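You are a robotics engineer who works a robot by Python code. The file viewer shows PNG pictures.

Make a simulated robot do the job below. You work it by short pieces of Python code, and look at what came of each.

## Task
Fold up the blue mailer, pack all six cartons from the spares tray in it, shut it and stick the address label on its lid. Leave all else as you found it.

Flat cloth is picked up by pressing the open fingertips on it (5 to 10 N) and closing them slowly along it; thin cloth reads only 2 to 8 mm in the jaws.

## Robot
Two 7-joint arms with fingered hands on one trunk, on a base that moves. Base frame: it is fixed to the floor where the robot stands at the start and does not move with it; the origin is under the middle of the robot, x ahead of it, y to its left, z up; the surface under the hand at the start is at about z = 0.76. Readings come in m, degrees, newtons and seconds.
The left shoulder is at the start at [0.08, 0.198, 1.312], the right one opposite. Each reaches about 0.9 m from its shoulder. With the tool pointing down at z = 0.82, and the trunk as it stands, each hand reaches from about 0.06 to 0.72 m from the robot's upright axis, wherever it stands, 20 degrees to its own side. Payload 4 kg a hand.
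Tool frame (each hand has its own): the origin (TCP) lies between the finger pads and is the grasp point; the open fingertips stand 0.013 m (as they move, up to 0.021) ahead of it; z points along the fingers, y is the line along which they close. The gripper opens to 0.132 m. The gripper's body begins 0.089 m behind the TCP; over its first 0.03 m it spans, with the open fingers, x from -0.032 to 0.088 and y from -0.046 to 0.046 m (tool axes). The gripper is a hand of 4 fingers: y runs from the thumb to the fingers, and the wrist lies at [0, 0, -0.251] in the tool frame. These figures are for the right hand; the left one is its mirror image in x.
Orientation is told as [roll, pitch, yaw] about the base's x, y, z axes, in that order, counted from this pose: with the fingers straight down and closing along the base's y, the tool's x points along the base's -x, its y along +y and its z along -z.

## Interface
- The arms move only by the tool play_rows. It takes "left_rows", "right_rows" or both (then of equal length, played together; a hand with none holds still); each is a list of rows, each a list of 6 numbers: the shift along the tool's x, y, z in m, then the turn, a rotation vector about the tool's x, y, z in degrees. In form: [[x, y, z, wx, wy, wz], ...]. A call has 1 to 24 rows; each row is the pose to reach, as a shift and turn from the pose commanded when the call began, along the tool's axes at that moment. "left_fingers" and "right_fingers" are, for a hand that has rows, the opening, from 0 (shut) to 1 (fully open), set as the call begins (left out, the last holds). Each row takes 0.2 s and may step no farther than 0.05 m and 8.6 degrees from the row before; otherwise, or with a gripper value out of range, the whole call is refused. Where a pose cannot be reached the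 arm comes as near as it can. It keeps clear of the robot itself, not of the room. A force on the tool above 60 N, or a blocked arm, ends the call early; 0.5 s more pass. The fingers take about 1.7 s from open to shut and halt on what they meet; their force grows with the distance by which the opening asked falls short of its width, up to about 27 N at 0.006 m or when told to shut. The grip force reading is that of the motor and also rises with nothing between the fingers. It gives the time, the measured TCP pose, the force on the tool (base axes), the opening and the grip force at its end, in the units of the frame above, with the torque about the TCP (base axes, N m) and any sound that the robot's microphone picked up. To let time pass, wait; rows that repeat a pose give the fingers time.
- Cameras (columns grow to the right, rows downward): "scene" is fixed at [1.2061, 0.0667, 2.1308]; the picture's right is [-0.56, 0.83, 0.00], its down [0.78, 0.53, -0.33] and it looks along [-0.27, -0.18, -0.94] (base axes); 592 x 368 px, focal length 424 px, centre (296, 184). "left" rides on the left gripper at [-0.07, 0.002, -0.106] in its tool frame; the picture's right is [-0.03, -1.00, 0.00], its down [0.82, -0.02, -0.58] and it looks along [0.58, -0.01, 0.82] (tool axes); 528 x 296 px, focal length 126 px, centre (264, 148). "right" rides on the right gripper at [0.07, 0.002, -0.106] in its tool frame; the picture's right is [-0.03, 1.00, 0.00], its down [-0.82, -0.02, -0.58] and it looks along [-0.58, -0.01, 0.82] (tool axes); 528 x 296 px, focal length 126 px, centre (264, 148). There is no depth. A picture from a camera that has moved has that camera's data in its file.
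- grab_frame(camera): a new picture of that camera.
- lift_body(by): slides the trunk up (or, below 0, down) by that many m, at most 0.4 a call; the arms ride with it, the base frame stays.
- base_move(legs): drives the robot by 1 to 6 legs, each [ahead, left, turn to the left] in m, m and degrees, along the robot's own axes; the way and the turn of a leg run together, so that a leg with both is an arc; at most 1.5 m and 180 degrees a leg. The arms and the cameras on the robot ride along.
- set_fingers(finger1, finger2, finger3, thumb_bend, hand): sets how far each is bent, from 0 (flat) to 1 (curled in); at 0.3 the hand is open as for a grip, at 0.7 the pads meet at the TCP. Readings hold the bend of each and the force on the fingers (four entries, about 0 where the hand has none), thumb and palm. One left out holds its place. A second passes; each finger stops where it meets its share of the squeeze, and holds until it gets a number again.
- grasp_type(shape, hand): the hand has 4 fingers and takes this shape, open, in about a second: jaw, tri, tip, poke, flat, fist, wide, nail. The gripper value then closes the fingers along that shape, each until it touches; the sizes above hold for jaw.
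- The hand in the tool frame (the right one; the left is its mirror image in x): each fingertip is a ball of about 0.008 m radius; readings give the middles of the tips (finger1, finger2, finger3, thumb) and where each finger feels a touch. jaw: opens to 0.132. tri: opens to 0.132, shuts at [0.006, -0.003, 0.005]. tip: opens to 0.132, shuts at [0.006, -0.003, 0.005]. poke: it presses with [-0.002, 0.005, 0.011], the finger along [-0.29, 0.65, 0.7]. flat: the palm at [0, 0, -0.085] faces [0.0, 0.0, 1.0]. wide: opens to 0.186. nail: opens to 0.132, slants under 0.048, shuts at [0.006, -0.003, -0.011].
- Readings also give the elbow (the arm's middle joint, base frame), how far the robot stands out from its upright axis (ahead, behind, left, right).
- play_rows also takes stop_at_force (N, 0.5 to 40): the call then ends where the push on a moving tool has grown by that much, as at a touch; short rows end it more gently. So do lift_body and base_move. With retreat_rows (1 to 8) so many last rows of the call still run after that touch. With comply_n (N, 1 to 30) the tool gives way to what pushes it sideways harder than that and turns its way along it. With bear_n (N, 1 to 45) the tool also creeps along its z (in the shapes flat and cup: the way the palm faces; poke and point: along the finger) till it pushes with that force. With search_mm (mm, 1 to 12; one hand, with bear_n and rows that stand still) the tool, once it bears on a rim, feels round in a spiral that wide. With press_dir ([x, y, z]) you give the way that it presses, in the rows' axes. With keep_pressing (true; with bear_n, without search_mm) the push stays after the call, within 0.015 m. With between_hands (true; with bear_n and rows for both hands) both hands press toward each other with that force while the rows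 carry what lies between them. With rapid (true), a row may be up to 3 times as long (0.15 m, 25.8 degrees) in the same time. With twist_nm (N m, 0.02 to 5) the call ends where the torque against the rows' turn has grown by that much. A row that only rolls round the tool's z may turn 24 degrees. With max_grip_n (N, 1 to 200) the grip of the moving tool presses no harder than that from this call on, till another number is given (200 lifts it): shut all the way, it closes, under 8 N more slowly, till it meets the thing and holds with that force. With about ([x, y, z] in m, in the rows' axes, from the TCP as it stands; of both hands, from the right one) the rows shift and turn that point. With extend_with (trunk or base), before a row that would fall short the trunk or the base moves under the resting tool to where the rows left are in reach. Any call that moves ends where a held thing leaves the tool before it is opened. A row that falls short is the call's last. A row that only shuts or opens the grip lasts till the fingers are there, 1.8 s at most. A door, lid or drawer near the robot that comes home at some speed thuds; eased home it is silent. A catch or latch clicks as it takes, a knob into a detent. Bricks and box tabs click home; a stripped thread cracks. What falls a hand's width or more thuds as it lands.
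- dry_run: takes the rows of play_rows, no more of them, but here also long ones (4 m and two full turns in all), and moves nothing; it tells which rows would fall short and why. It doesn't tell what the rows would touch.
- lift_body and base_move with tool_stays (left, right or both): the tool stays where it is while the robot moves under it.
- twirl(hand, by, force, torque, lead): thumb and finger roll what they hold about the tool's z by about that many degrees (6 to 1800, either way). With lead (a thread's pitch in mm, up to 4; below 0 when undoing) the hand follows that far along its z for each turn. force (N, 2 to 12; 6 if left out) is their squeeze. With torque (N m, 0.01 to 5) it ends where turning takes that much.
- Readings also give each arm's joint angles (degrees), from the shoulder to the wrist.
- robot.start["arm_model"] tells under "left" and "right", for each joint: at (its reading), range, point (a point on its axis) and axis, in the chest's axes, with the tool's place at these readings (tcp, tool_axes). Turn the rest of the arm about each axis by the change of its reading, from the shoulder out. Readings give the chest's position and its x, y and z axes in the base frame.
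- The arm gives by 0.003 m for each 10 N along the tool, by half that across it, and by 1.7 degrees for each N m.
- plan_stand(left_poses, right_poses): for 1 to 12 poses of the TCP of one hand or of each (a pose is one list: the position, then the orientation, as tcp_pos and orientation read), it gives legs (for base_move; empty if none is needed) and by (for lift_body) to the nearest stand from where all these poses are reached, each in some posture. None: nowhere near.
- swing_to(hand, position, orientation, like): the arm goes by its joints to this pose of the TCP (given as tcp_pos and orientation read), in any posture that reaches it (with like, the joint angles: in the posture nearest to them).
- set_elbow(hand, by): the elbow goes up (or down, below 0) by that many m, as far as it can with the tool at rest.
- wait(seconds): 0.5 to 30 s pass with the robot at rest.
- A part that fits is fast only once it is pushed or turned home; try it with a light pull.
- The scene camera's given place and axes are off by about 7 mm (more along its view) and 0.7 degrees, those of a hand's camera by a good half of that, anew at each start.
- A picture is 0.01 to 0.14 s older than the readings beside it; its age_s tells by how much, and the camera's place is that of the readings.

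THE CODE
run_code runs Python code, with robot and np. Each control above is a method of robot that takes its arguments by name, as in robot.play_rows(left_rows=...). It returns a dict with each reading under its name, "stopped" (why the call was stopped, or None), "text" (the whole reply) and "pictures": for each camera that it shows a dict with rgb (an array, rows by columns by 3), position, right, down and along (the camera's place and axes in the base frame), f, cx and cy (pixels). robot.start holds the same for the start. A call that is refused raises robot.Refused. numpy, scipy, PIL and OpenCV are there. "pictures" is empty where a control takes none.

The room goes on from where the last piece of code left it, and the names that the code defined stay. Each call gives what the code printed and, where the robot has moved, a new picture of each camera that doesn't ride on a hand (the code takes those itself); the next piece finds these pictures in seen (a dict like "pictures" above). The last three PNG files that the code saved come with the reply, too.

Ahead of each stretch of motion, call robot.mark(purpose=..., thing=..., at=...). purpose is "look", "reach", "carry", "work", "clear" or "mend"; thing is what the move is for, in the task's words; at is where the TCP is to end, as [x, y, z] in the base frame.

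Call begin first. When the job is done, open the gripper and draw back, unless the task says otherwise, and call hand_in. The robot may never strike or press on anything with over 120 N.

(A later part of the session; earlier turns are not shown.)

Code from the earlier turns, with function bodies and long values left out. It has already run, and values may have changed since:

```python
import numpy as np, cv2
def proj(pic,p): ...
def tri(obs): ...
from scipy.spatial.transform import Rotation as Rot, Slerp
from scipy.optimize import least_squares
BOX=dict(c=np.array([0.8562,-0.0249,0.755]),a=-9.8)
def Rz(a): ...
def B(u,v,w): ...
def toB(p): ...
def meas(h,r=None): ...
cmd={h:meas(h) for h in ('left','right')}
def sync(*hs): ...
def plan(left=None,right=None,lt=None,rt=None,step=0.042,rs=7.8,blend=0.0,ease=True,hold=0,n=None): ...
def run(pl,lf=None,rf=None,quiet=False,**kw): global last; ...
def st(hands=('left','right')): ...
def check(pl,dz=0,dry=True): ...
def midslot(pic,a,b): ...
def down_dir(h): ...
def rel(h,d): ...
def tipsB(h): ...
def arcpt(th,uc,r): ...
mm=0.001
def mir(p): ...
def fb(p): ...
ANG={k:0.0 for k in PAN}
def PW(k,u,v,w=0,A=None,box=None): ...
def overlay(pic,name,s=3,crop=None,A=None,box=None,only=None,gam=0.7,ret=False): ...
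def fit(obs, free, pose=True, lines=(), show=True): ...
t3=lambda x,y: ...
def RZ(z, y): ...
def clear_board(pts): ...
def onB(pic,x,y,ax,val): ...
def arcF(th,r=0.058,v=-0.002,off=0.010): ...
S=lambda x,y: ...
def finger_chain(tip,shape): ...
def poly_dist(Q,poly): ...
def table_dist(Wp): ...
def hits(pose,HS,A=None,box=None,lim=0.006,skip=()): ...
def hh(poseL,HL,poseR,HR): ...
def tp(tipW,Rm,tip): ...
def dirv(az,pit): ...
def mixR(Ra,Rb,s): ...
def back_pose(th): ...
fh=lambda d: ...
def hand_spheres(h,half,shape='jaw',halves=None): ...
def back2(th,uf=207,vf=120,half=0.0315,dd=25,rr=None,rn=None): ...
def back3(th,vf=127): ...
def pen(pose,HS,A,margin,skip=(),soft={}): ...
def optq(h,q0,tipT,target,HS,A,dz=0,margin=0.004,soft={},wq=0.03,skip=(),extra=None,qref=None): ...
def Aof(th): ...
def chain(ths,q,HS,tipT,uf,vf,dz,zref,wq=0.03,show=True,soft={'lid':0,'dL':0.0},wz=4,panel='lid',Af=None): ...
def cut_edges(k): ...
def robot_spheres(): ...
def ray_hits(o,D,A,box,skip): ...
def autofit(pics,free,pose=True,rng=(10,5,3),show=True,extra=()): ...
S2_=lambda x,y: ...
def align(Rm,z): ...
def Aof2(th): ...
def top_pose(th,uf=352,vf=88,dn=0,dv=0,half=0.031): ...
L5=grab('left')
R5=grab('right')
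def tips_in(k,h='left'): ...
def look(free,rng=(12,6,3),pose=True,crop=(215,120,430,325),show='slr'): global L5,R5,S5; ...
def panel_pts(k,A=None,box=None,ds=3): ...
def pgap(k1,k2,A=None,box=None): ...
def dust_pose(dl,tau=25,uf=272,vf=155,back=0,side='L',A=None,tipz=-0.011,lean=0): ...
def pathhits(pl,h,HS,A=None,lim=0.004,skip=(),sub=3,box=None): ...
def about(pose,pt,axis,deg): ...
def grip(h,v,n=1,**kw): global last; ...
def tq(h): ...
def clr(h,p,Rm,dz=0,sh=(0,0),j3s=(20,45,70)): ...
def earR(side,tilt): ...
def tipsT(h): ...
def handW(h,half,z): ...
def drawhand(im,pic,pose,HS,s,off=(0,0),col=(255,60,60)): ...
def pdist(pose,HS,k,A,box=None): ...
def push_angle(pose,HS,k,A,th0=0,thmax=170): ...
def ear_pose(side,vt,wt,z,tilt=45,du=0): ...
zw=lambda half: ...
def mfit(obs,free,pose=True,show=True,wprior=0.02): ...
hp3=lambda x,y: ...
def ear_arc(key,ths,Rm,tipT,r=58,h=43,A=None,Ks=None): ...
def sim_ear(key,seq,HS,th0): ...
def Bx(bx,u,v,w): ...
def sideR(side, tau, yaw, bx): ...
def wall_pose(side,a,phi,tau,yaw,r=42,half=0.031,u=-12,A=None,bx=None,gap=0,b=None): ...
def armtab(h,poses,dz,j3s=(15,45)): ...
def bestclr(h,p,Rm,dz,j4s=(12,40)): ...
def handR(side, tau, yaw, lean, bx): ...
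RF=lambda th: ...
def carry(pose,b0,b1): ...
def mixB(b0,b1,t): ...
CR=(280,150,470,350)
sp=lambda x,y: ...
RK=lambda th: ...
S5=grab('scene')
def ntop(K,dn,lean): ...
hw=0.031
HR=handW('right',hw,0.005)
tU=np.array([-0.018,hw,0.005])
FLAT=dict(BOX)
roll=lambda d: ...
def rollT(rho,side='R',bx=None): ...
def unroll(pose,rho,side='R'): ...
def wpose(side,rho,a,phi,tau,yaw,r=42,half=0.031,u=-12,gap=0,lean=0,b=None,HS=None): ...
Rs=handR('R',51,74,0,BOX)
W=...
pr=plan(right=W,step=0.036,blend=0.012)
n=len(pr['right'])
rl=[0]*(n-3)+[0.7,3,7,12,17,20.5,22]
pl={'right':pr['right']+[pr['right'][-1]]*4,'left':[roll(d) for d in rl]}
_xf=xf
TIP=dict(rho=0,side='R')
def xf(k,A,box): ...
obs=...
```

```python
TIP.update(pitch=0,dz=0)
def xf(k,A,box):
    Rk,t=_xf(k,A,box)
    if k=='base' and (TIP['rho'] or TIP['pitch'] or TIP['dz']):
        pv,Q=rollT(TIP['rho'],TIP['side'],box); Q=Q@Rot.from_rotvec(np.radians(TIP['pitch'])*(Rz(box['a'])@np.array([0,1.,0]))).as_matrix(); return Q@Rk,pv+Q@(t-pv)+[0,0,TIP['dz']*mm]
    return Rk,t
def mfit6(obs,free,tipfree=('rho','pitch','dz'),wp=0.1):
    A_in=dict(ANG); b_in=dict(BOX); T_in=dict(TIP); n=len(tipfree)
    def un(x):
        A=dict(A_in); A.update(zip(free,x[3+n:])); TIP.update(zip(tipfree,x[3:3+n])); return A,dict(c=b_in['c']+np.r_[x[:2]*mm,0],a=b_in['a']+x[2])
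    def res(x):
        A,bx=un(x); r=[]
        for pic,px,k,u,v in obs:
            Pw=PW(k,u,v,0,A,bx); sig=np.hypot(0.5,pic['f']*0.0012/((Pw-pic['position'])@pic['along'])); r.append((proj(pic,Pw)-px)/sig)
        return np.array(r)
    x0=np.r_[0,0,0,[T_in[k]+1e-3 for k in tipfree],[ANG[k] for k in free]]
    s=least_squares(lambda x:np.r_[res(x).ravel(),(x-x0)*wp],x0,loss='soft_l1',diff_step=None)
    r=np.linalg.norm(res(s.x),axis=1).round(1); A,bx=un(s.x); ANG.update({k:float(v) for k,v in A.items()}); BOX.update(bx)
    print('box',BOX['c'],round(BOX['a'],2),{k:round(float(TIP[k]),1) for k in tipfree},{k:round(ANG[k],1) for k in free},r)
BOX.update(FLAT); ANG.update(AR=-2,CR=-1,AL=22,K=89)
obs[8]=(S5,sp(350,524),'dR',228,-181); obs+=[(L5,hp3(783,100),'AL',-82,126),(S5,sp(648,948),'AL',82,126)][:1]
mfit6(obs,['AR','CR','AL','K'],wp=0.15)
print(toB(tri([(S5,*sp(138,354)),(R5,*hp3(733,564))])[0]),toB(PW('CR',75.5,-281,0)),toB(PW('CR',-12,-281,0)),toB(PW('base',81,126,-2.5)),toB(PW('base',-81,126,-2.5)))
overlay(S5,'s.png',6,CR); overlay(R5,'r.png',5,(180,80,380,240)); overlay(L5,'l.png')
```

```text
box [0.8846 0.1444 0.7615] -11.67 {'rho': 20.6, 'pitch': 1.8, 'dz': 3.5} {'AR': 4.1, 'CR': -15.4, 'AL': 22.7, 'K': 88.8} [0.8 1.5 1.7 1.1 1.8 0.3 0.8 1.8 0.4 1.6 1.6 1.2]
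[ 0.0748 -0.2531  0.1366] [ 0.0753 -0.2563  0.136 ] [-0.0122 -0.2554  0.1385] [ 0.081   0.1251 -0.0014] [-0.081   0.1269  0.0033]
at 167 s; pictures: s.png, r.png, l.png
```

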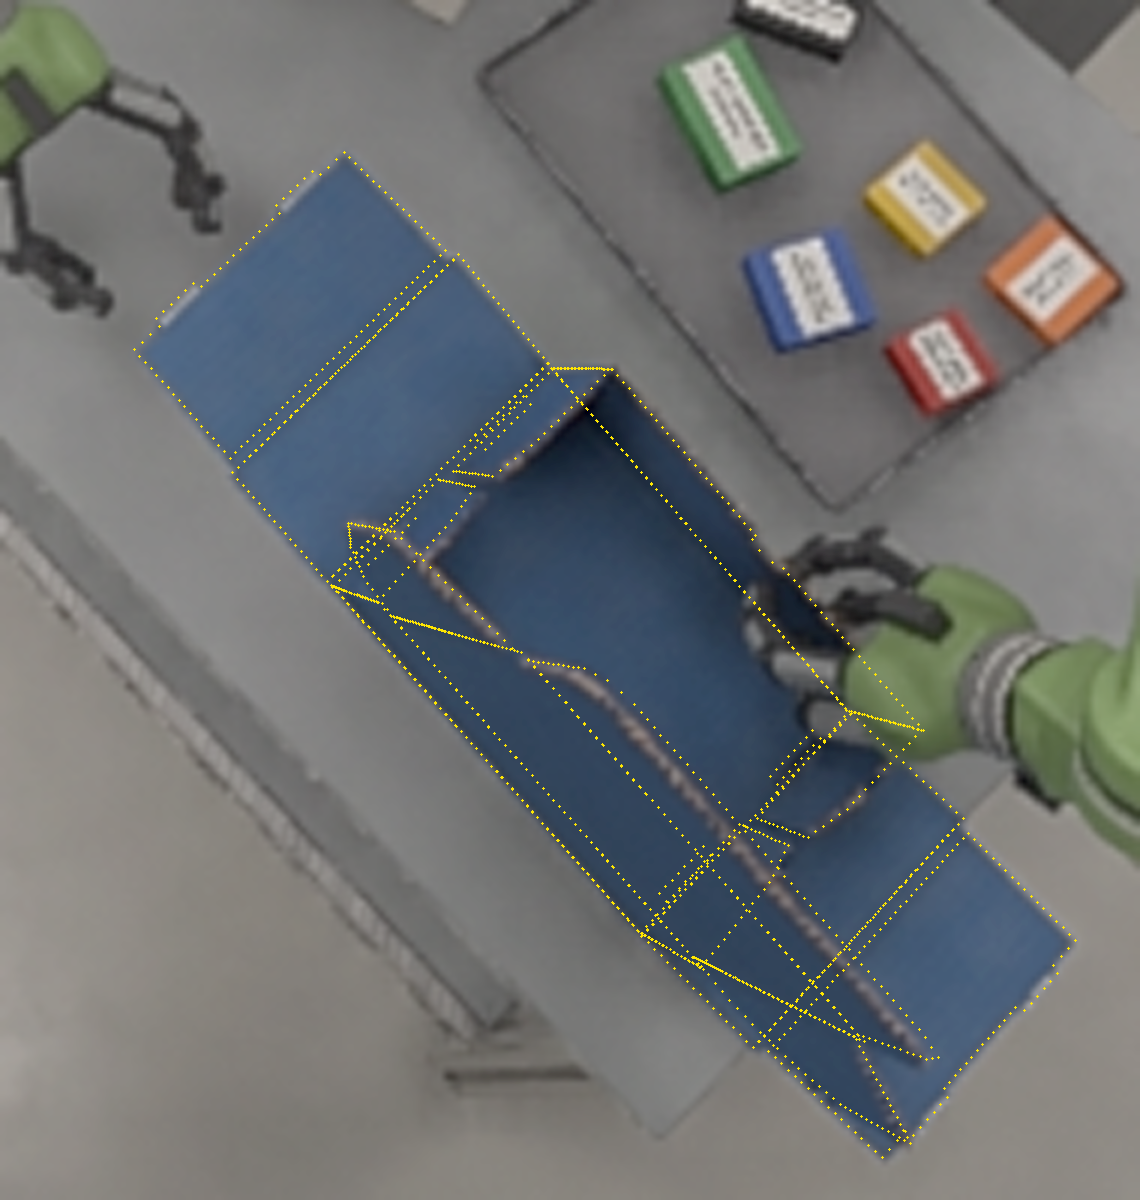

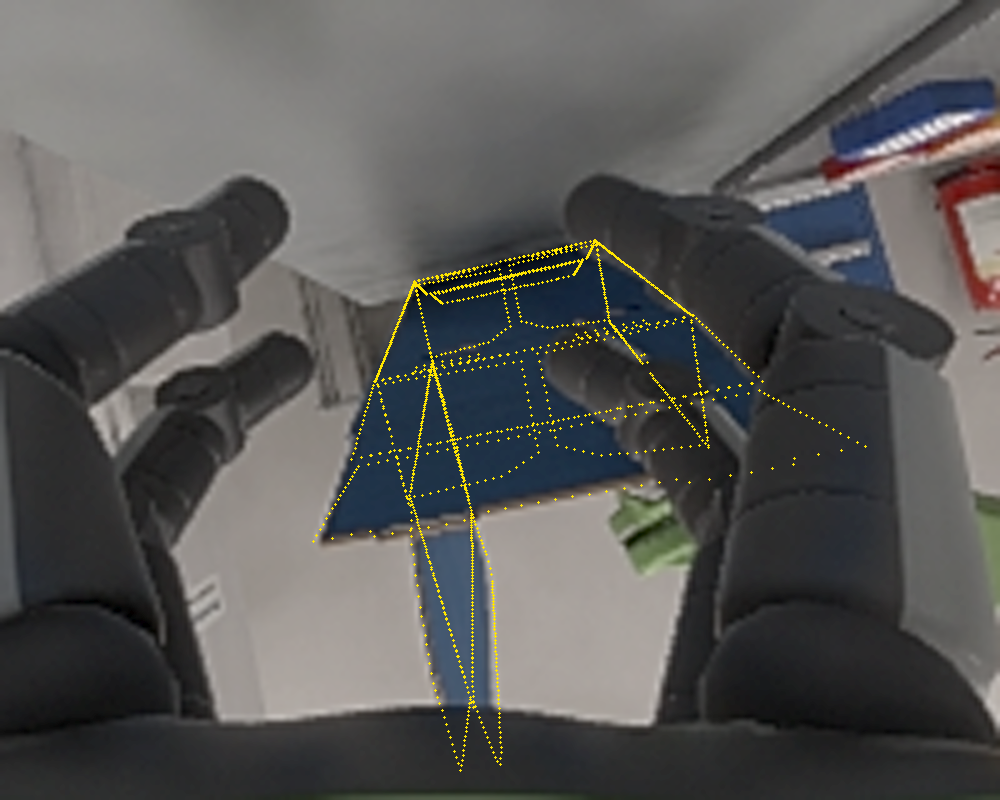

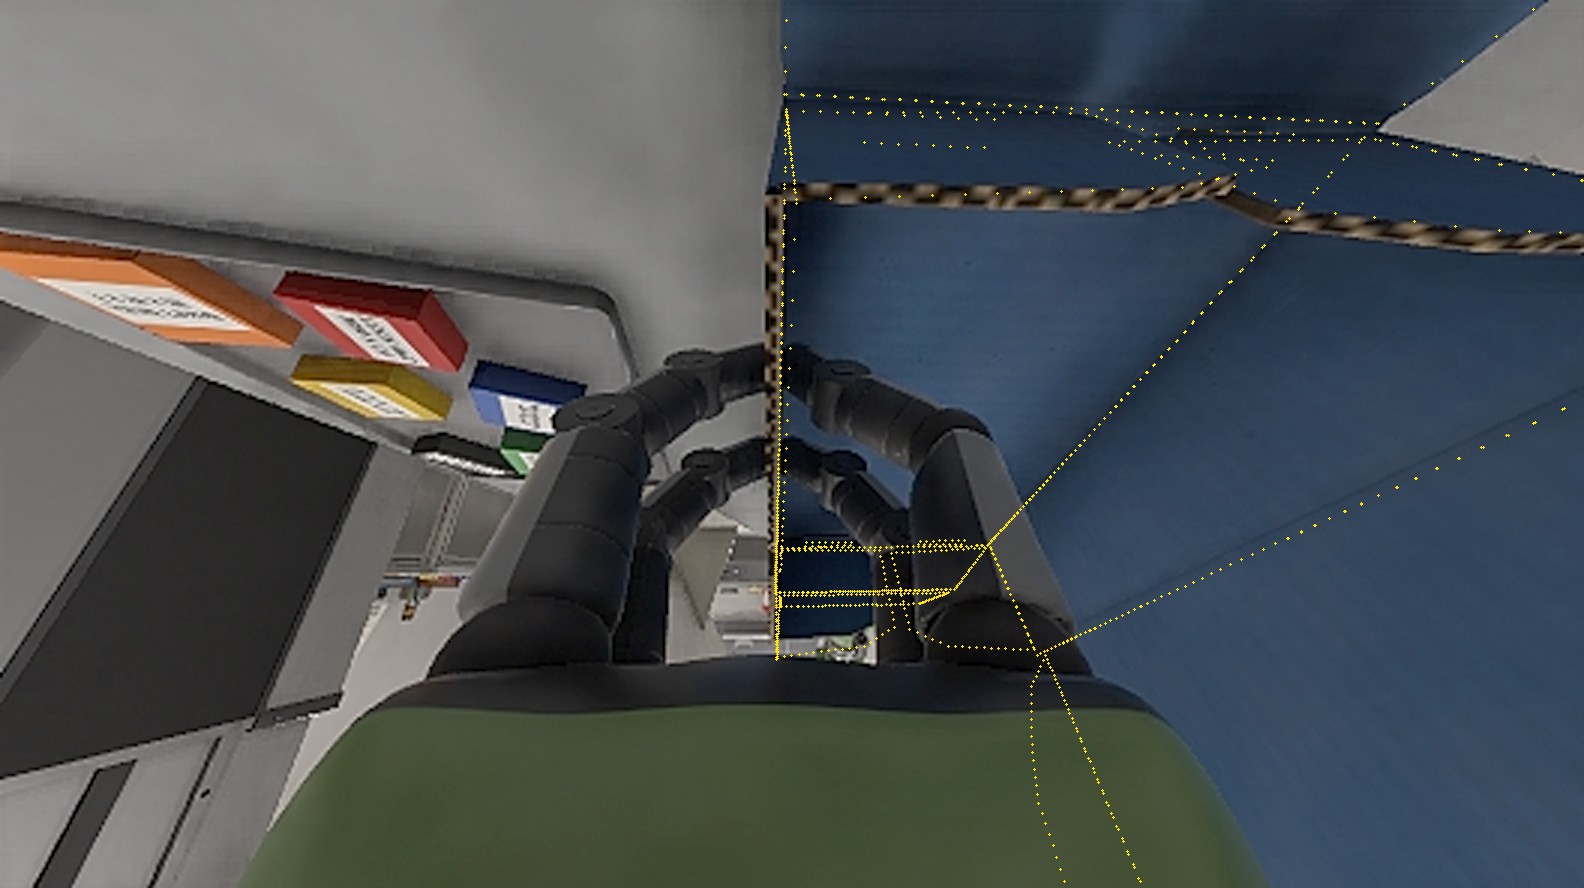

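```python
TIP.update(rho=0,pitch=0,dz=0); BOX.update(c=FLAT['c'],a=-11.0); ANG.update(AR=0,BR=0,CR=0,AL=0,K=88.5,lid=0)
WS=[(20.5,-2,-1,56,74),(18,5,6,55,74),(14,15,11,53,74),(10,27,15,50,74),(6,38,18,47,74),(2.5,49,20,43,73),(0,58,21,39,72),(0,66,22,35,70)]
P=[wpose('R',*w) for w in WS]
for w,(ps,A,c) in zip(WS,P): print(w,(toB(ps[0]+ps[1]@tU)*1000).round(0),c)
ins=plan(right=[(P[0][0][0]-[0,0,0.003],P[0][0][1])],n=3)['right']
lrow=lambda d,dn:(roll(d)[0]-[0,0,dn],roll(d)[1])
pl={'right':ins+[p[0] for p in P[1:]],'left':[roll(22)]*3+[lrow(w[0]*22/20.5,dn) for w,dn in zip(WS[1:],(0.0005,0.001,0.002,0.003,0.0035,0.0045,0.0045))]}; check(pl)
robot.mark(purpose='work',thing='right side wall of the blue mailer',at=pl['right'][-1][0].tolist())
run(pl,rf=(2*hw-0.016)/0.132); ANG.update(P[-1][1]); look(None,crop=CR)
```

```text
(20.5, -2, -1, 56, 74) [ -12. -236.   99.] (np.float64(18.5), 'f2.m')
(18, 5, 6, 55, 74) [ -12. -235.  113.] (np.float64(10.0), 'f2.m')
(14, 15, 11, 53, 74) [ -12. -231.  117.] (np.float64(4.0), 'f2.m')
(10, 27, 15, 50, 74) [ -12. -221.  121.] (np.float64(0.0), 'f2.tip')
(6, 38, 18, 47, 74) [ -12. -212.  116.] (np.float64(0.0), 'f2.tip')
(2.5, 49, 20, 43, 73) [ -12. -199.  113.] (np.float64(0.0), 'f2.tip')
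(0, 58, 21, 39, 72) [ -12. -187.  110.] (np.float64(0.0), 'f2.tip')
(0, 66, 22, 35, 70) [ -12. -170.  117.] (np.float64(0.0), 'f2.tip')
right 10 rows; ik err [0.003 0.001 0.046] q end [  -2.  -10.   51.   39.   65.  -98. -135.]
left 10 rows; ik err [0.001 0.001 0.305] q end [   9.  -10.   10.   88.   47. -109. -154.]
every row is in reach
left fingertips at the last pose, as now bent (base frame): [[0.81, 0.221, 0.793], [0.803, 0.186, 0.8], [0.815, 0.184, 0.799], [0.822, 0.22, 0.792]]
right fingertips at the last pose, as now bent (base frame): [[0.821, -0.042, 0.86], [0.838, -0.017, 0.88], [0.899, -0.049, 0.866], [0.881, -0.074, 0.846]]
t 169.1 stopped: None | chest z 1.4296 |  []
  right B [ 0.0122 -0.1977  0.1076] err mm [ 1.2 -2.   1.9] 0.5deg F_B [-0.2 -1.4 -0.6] open 0.0444 gf 0.1 ff [0.0, 1.1, 0.1, 0.0, 0.1, 0.0] q [-1.8, -10.5, 52.5, 37.9, 64.5, -96.7, -135.5]
  left B [-0.0791  0.0424  0.0423] err mm [ 1.9 -0.9  3.4] 0.8deg F_B [-2.9  1.1 12.3] open 0.0033 gf 26.6 ff [27.5, 23.0, 23.8, 0.1, 25.1, 0.0] q [9.9, -9.6, 9.0, 88.6, 47.0, -108.5, -154.5]
  board clearance 0.059
at 169 s; pictures: scene, s.png, l.png, r.png
```

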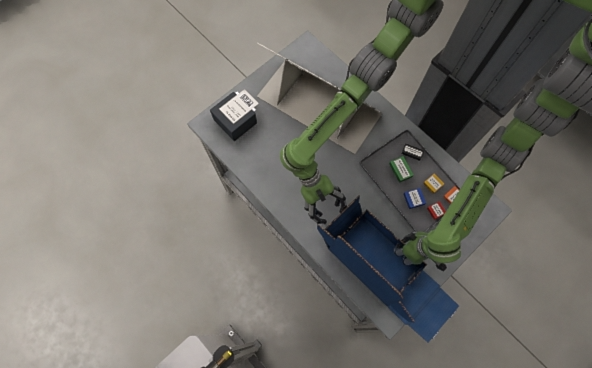

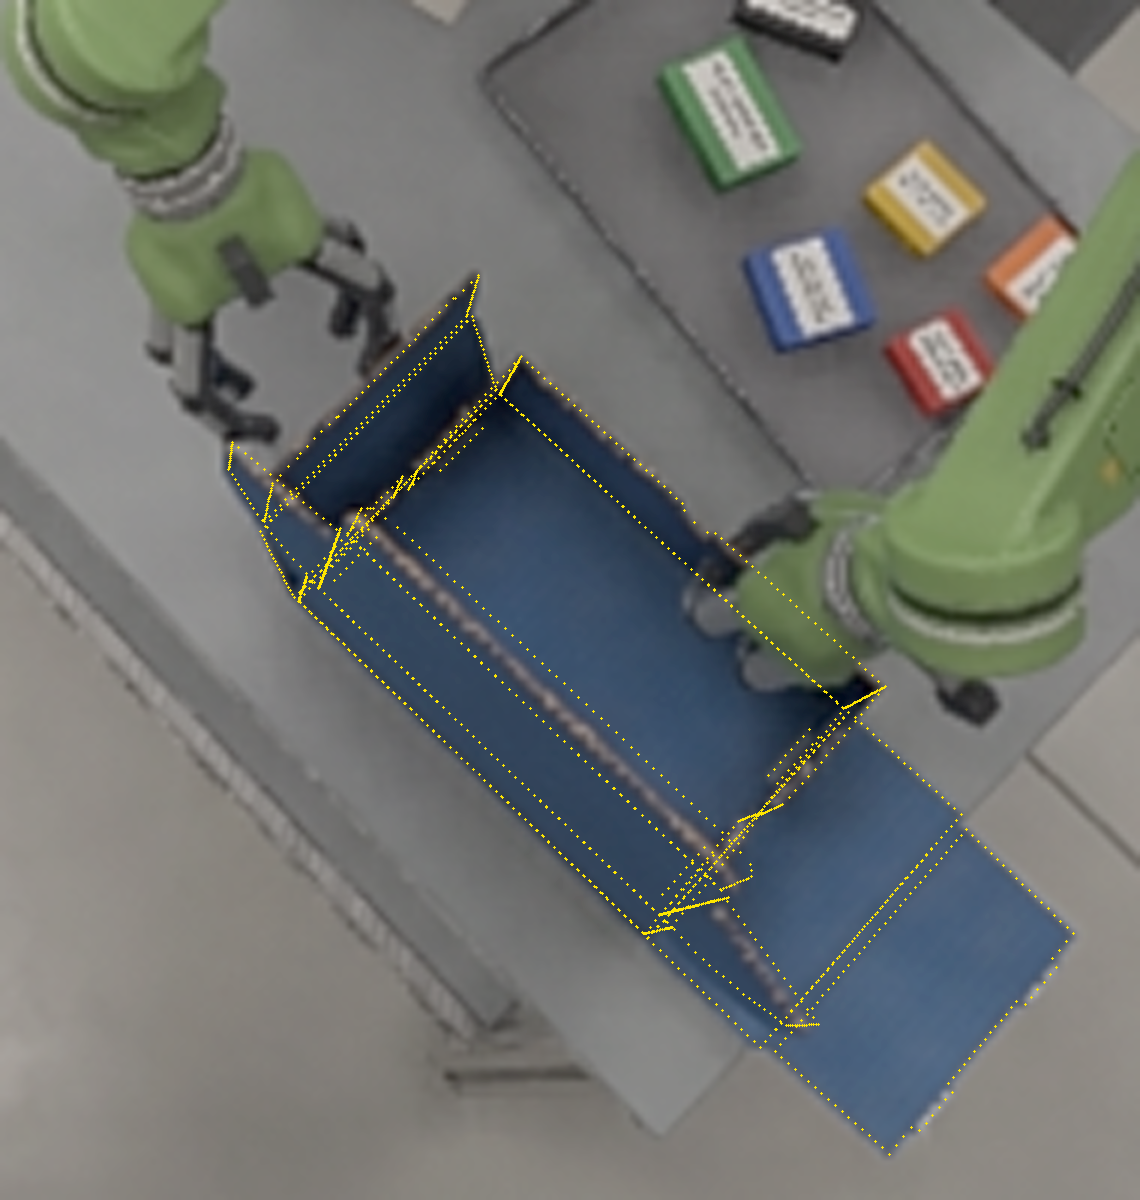

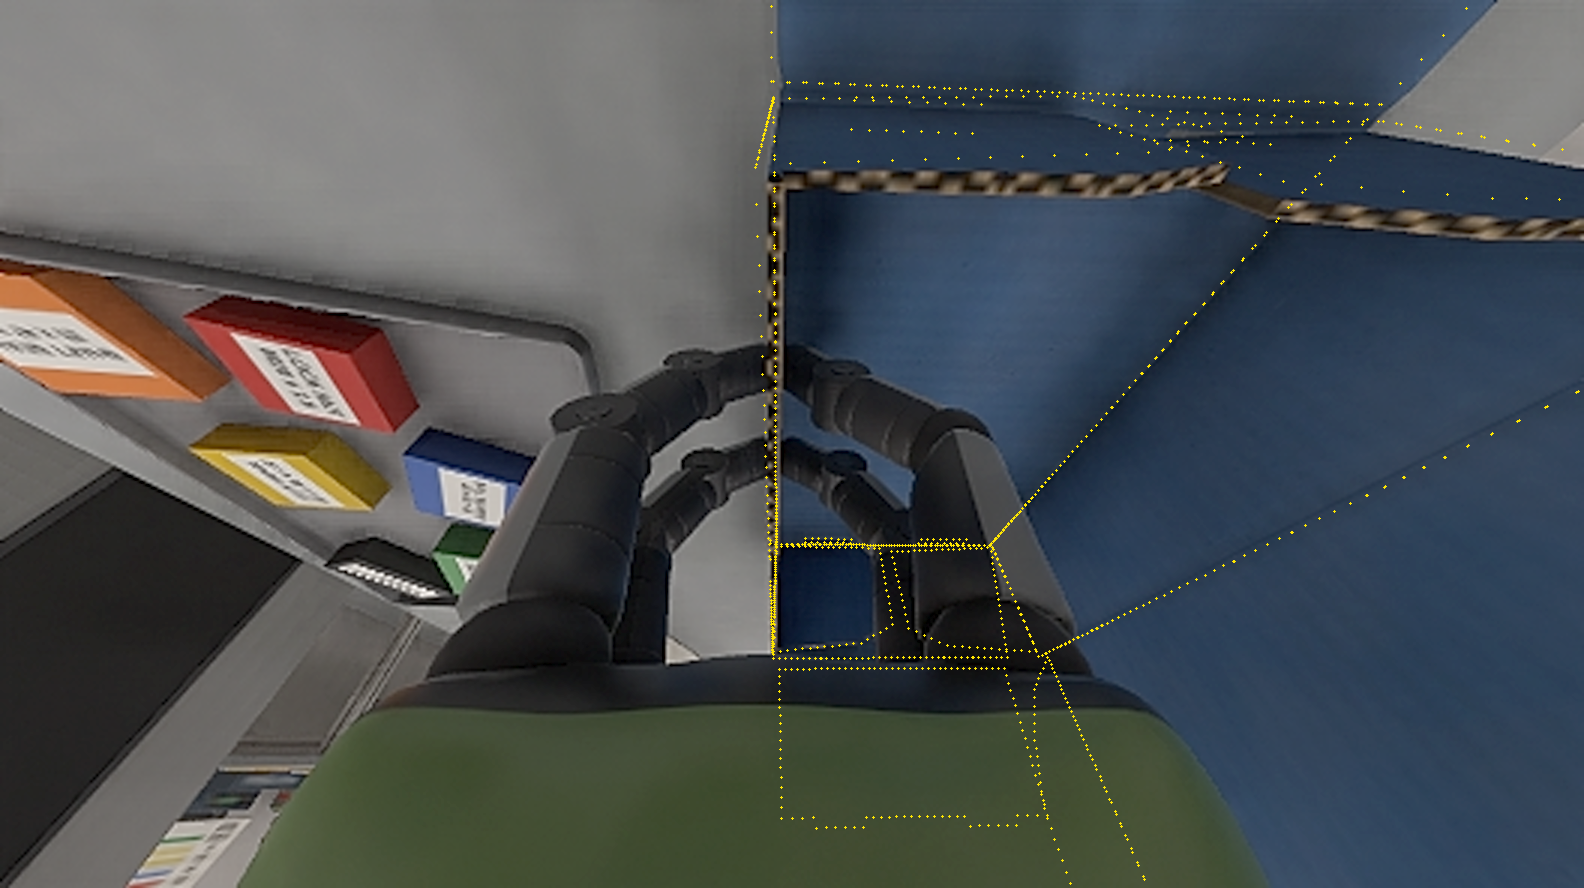

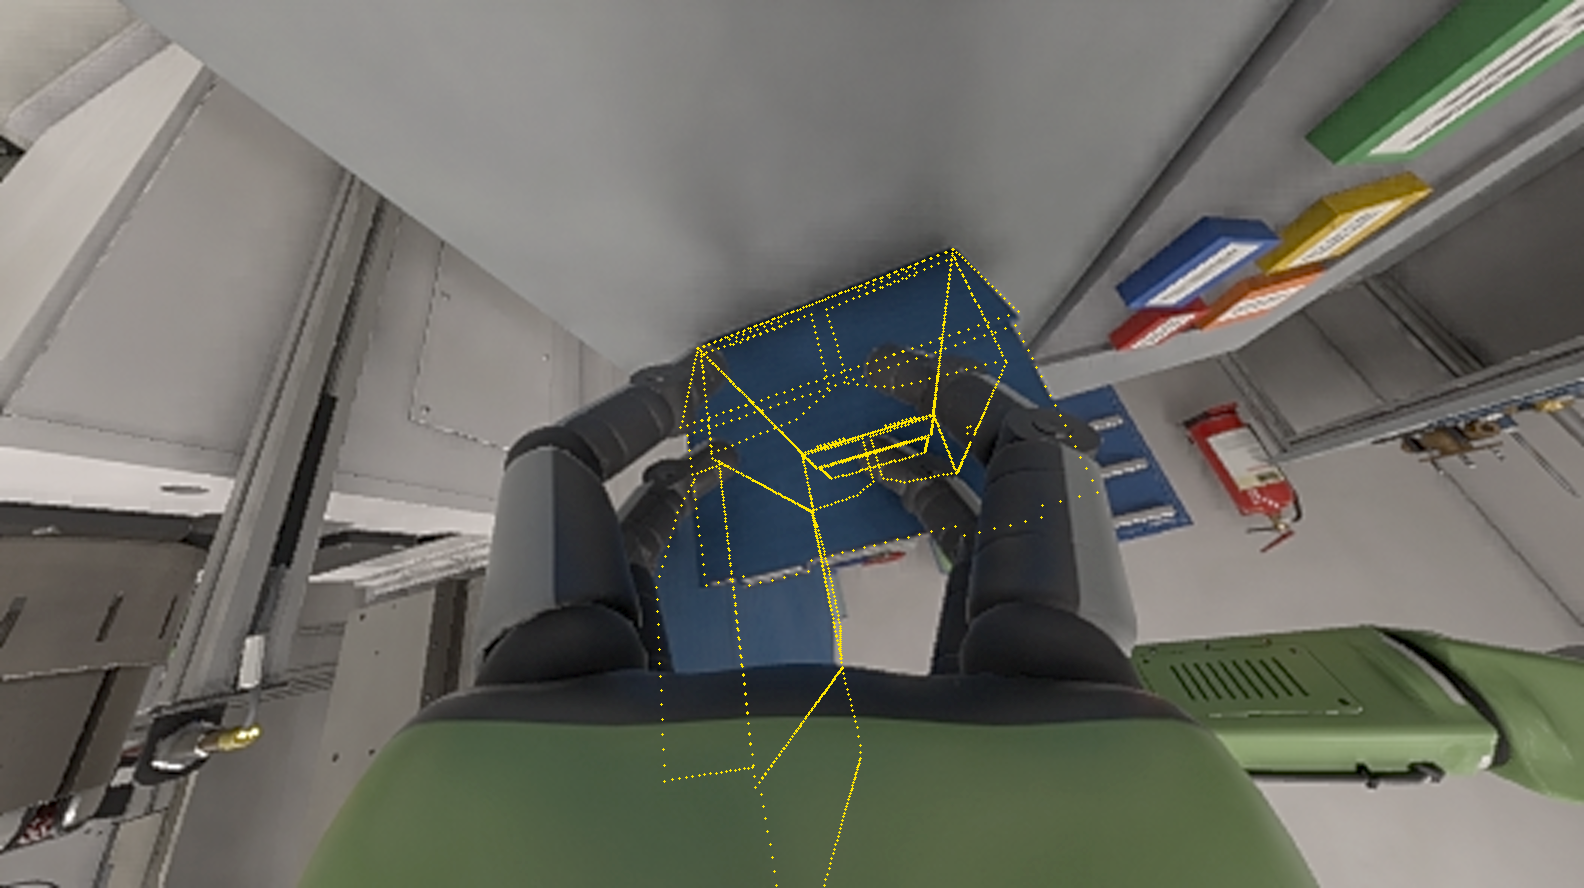

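```python
ANG.update(K=87,F=91); sync('right')
WS=[(0,74,23,31,66),(0,82,25,27,60),(0,89,29,22,51),(0,90,40,17,41),(0,90,52,12,30),(0,90,66,7,18),(0,90,78,3,8),(0,90,88,0,1)]
P=[wpose('R',*w) for w in WS]
pl=plan(right=[p[0] for p in P],step=0.02,rs=8.0,blend=0.004); check(pl)
print([hh(meas('left'),handW('left',0.007,0.003),p[0],HR)[0] for p in P])
robot.mark(purpose='work',thing='right side wall of the blue mailer',at=pl['right'][-1][0].tolist())
run(pl); st(('left',)); ANG.update(P[-1][1]); look(None,crop=CR)
```

```text
right 12 rows; ik err [0.001 0.001 0.063] q end [-34.  -7.  63.  24.  29. -96. -29.]
every row is in reach
right fingertips at the last pose, as now bent (base frame): [[0.822, 0.077, 0.853], [0.858, 0.072, 0.852], [0.847, 0.011, 0.853], [0.81, 0.018, 0.852]]
[np.float64(170.4), np.float64(150.8), np.float64(131.2), np.float64(117.7), np.float64(105.0), np.float64(89.9), np.float64(74.7), np.float64(65.6)]
t 172.0 stopped: None | chest z 1.4295 |  []
  right B [-0.0314 -0.1089  0.0965] err mm [-2.   2.3 -1.1] 0.3deg F_B [ 0.7 -0.3  2. ] open 0.0451 gf 0.1 ff [0.1, 2.1, 0.1, 0.0, 0.0, 0.0] q [-34.0, -7.4, 63.3, 23.9, 29.1, -95.4, -28.8]
  board clearance 0.107
t 172.0 stopped: None | chest z 1.4295 |  []
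  left B [-0.0791  0.0424  0.0424] err mm [ 1.9 -0.9  3.5] 0.8deg F_B [-1.2  1.2 12.6] open 0.0033 gf 27.1 ff [27.4, 22.7, 23.8, 0.0, 25.3, 0.1] q [9.9, -9.7, 9.0, 88.6, 47.1, -108.6, -154.5]
at 172 s; pictures: scene, s.png, l.png, r.png
```

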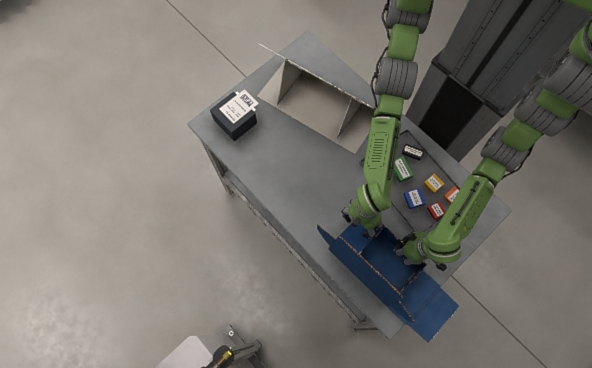

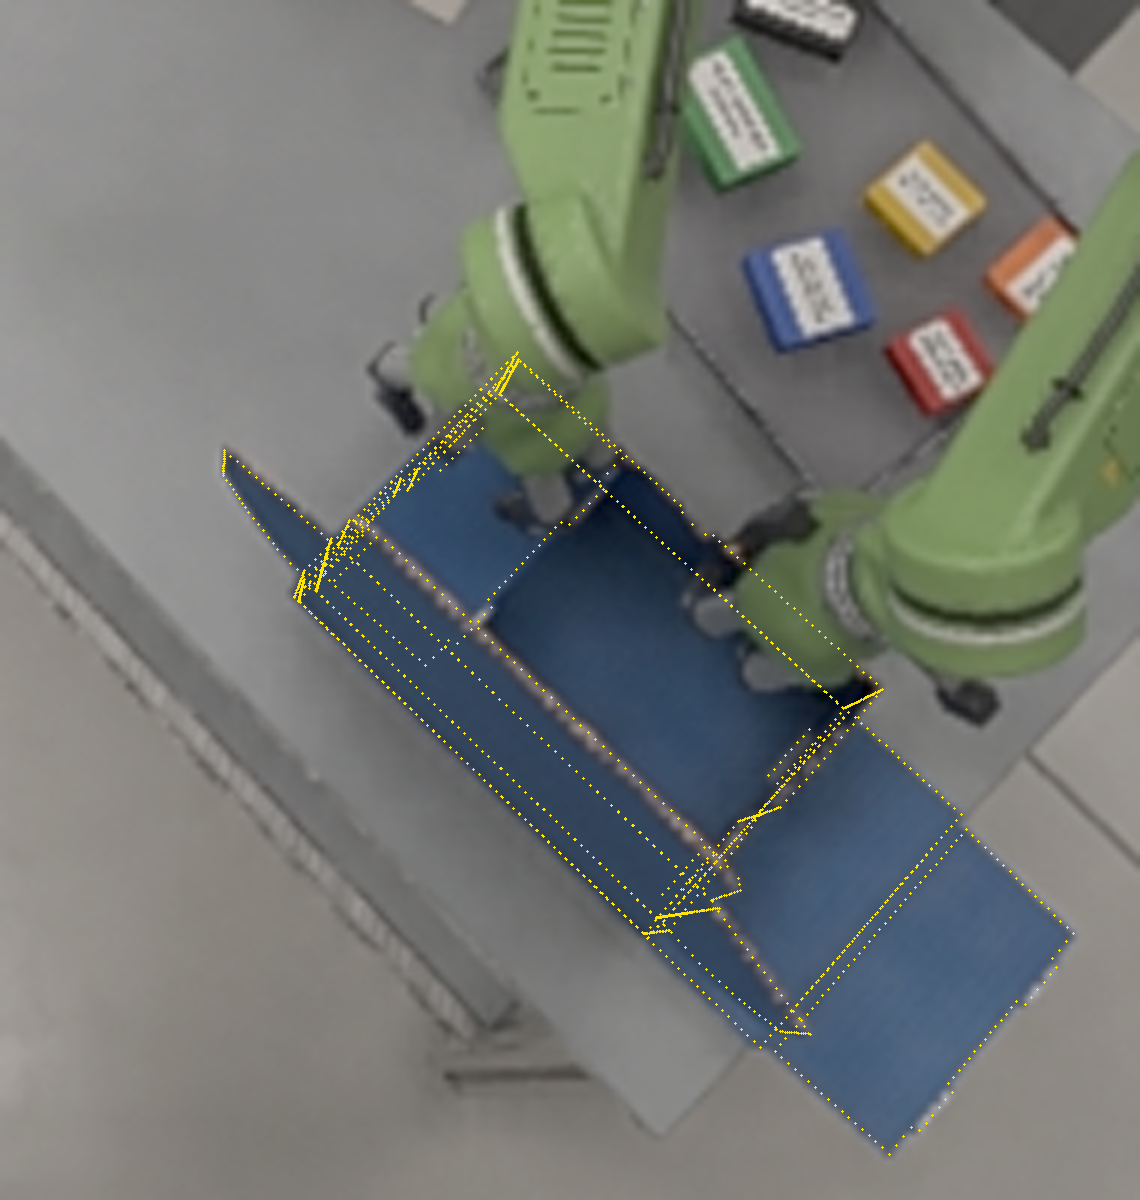

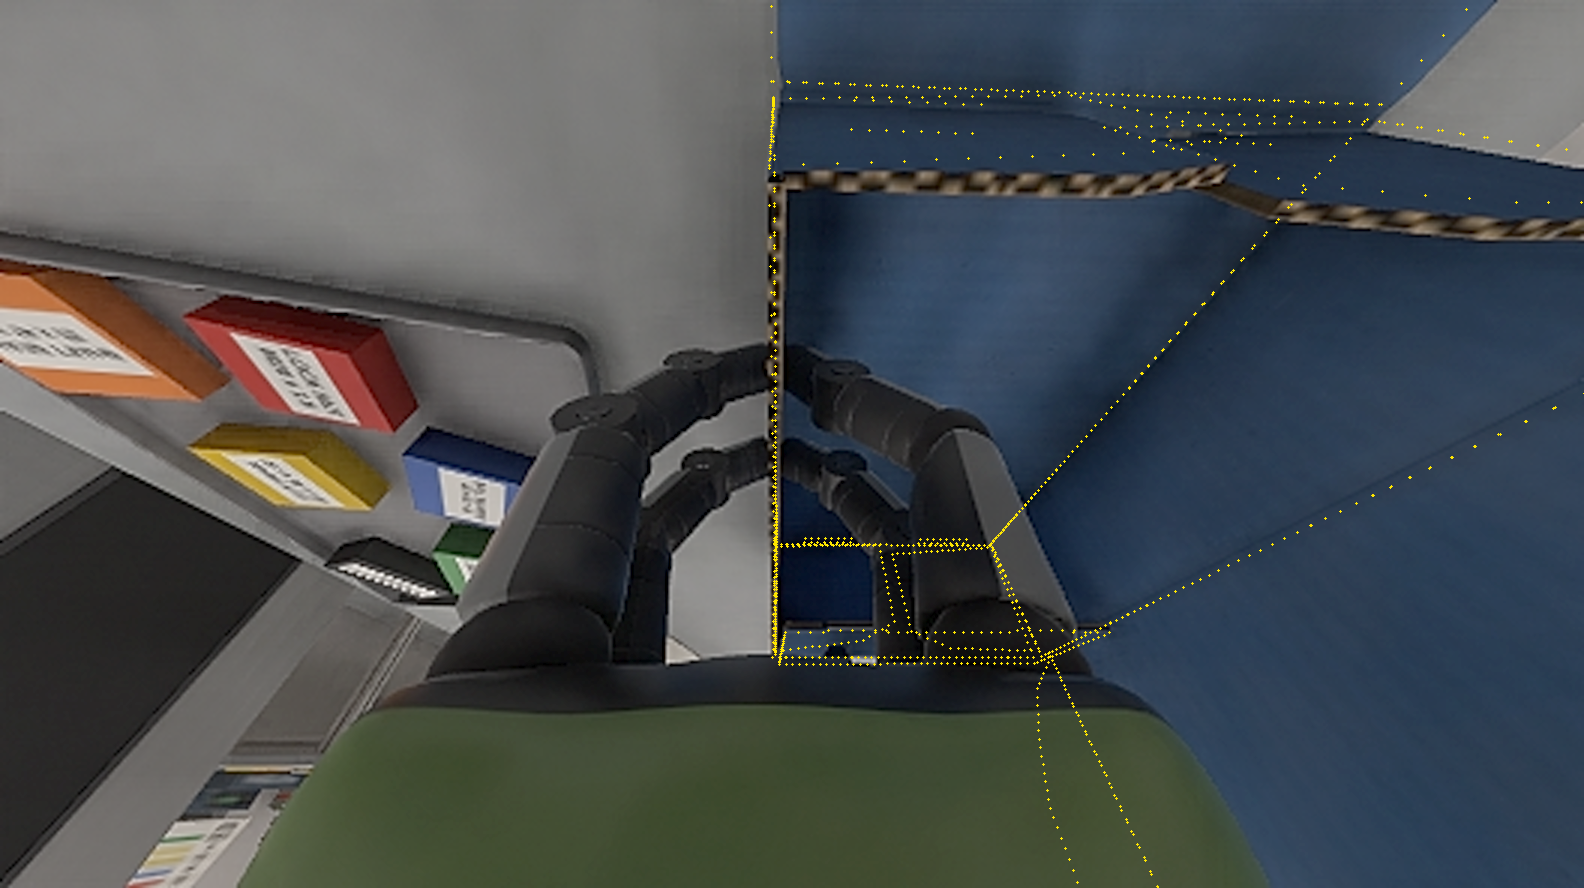

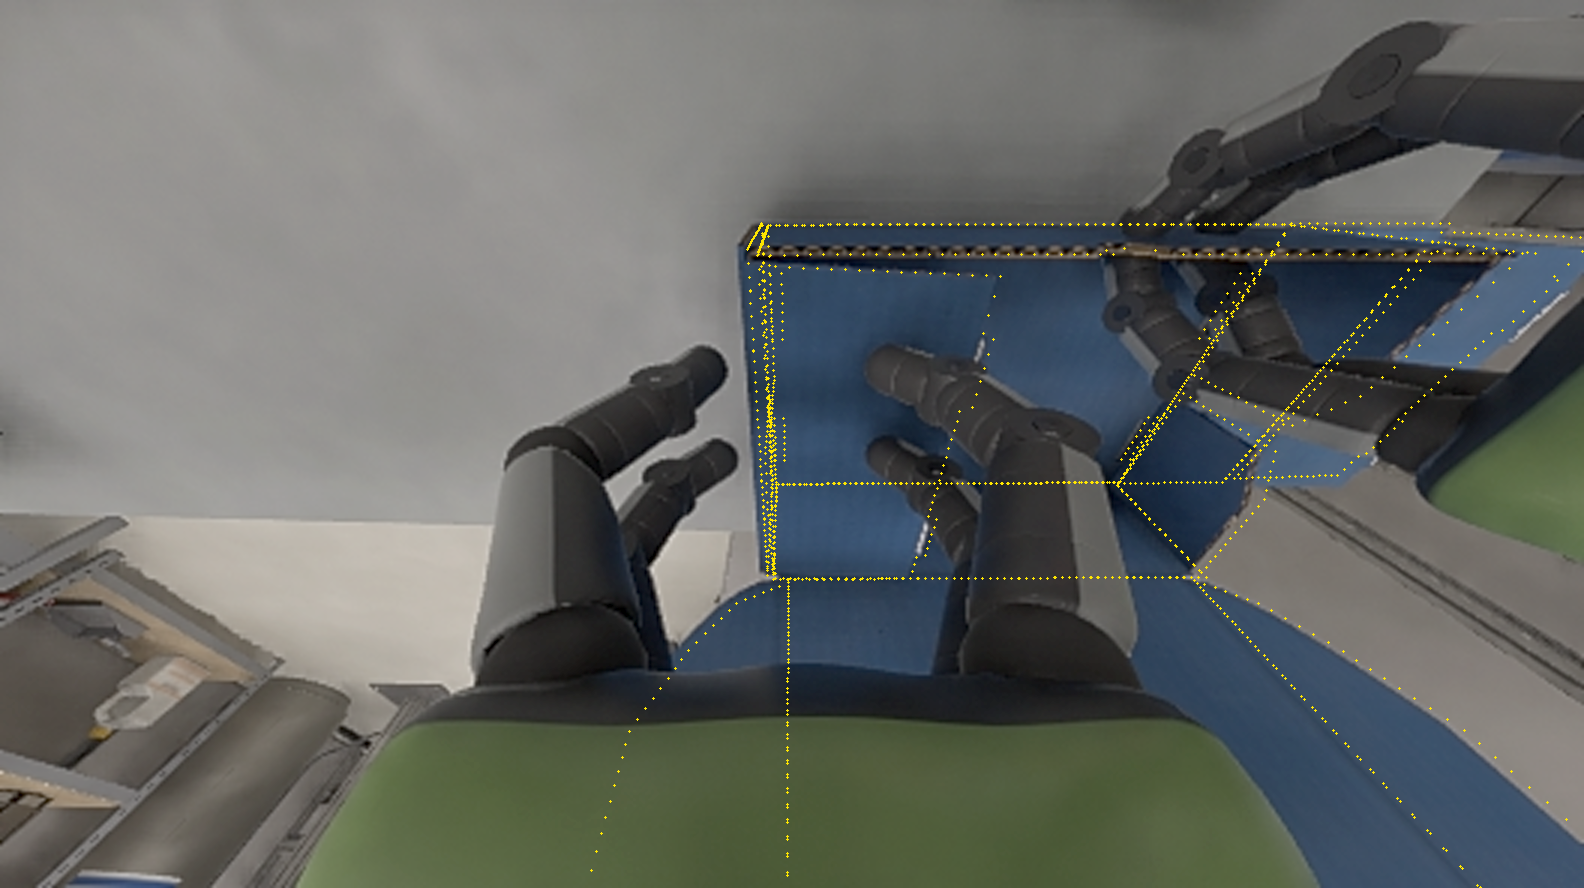

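```python
print([ (onB(R5,x/3,y/3,2,0.077)*1000).round(1) for x,y in ((739,247),(748,400),(759,570))],(onB(R5,755/3,225/3,2,-0.001)*1000).round(1))
print([ (onB(R5,x/3,y/3,2,0.083)*1000).round(1) for x,y in ((1001,273),(913,570),(985,345),(922,545))])
print((toB(meas('right')[0]+tipsT('right')@meas('right')[1].T)*1000).round(1))
print([(toB(PW(k,u,v,w))*1000).round(1) for k,u,v,w in (('AR',-82,-202,-2.5),('CR',-75.5,-281,-2.5),('CR',0,-208.5,-2.5))])
overlay(R5,'r.png',8,(220,60,360,200),only=[])
```

```text
[array([ -82.7, -128.4,   77. ]), array([ -29.9, -129.3,   77. ]), array([  75.9, -130.5,   77. ])] [ -81.4 -129.4   -1. ]
[array([-76.4, -49. ,  83. ]), array([ 68.4, -48.8,  83. ]), array([-53.9, -47.2,  83. ]), array([ 48.5, -48. ,  83. ])]
[[ -49.8  -79.8   91. ]
 [ -13.9  -75.3   91. ]
 [ -12.9 -139.7   91.1]
 [ -49.9 -139.8   90.4]]
[array([ -82. , -128.5,   76. ]), array([-75.5, -49.1,  85.7]), array([   0. , -121.6,   83.2])]
at 172 s; pictures: r.png
```

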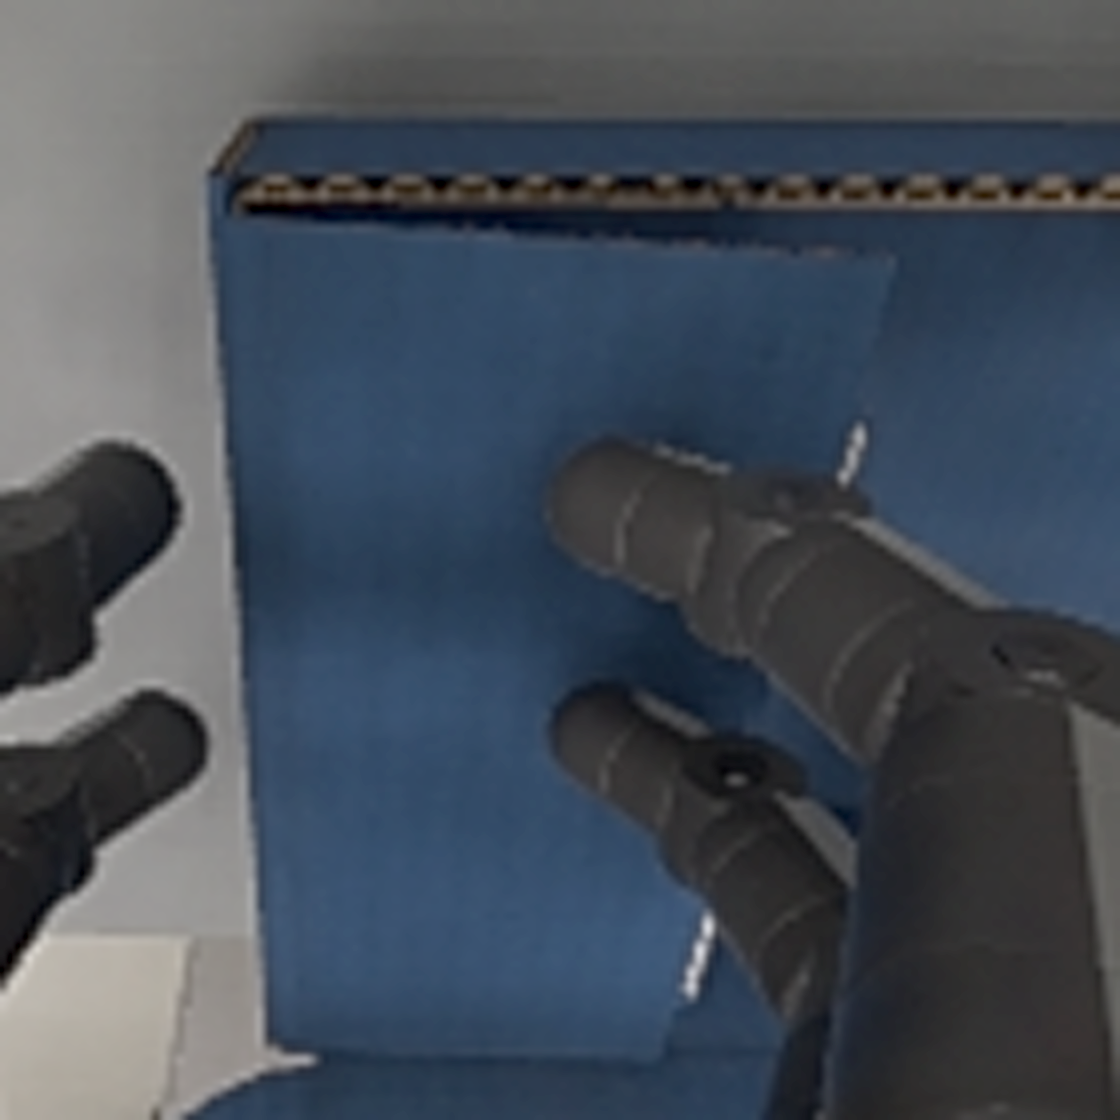

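```python
sync('right'); Rv=sideR('R',0,0,BOX)
W=[(B(-0.030,-0.1102,0.086),Rv),(B(-0.030,-0.1108,0.076),Rv),(B(-0.030,-0.1115,0.066),Rv),(B(-0.030,-0.113,0.058),Rv),(B(-0.030,-0.114,0.053),Rv)]
run({'right':W}); st(('left',)); print((toB(meas('right')[0]+tipsT('right')@meas('right')[1].T)*1000).round(1))
ANG.update(AR=88,BR=70,CR=71); look(None,crop=CR,show='r'); overlay(R5,'r2.png',8,(220,60,360,200),only=[]); overlay(L5,'l.png',8,(240,160,380,240),only=[])
```

```text
t 173.3 stopped: None | chest z 1.4295 |  []
  right B [-0.029  -0.1127  0.0537] err mm [1.  1.3 0.7] 0.2deg F_B [-0.2  1.2  3.3] open 0.0443 gf 0.1 ff [1.0, 2.0, 0.0, 0.0, 0.0, 0.0] q [-33.5, -1.7, 53.9, 21.6, 25.8, -87.7, -31.6]
  board clearance 0.095
t 173.3 stopped: None | chest z 1.4295 |  []
  left B [-0.0792  0.0423  0.0423] err mm [ 1.8 -0.9  3.4] 0.8deg F_B [-0.2  0.7 11.1] open 0.0033 gf 26.9 ff [27.3, 22.7, 23.9, 0.0, 25.3, 0.0] q [9.9, -9.7, 9.0, 88.6, 47.0, -108.5, -154.5]
[[ -46.8  -81.3   48.7]
 [ -10.7  -81.8   48.3]
 [ -10.9 -143.8   48.5]
 [ -47.9 -143.4   47.8]]
at 173 s; pictures: scene, r.png, r2.png, l.png
```

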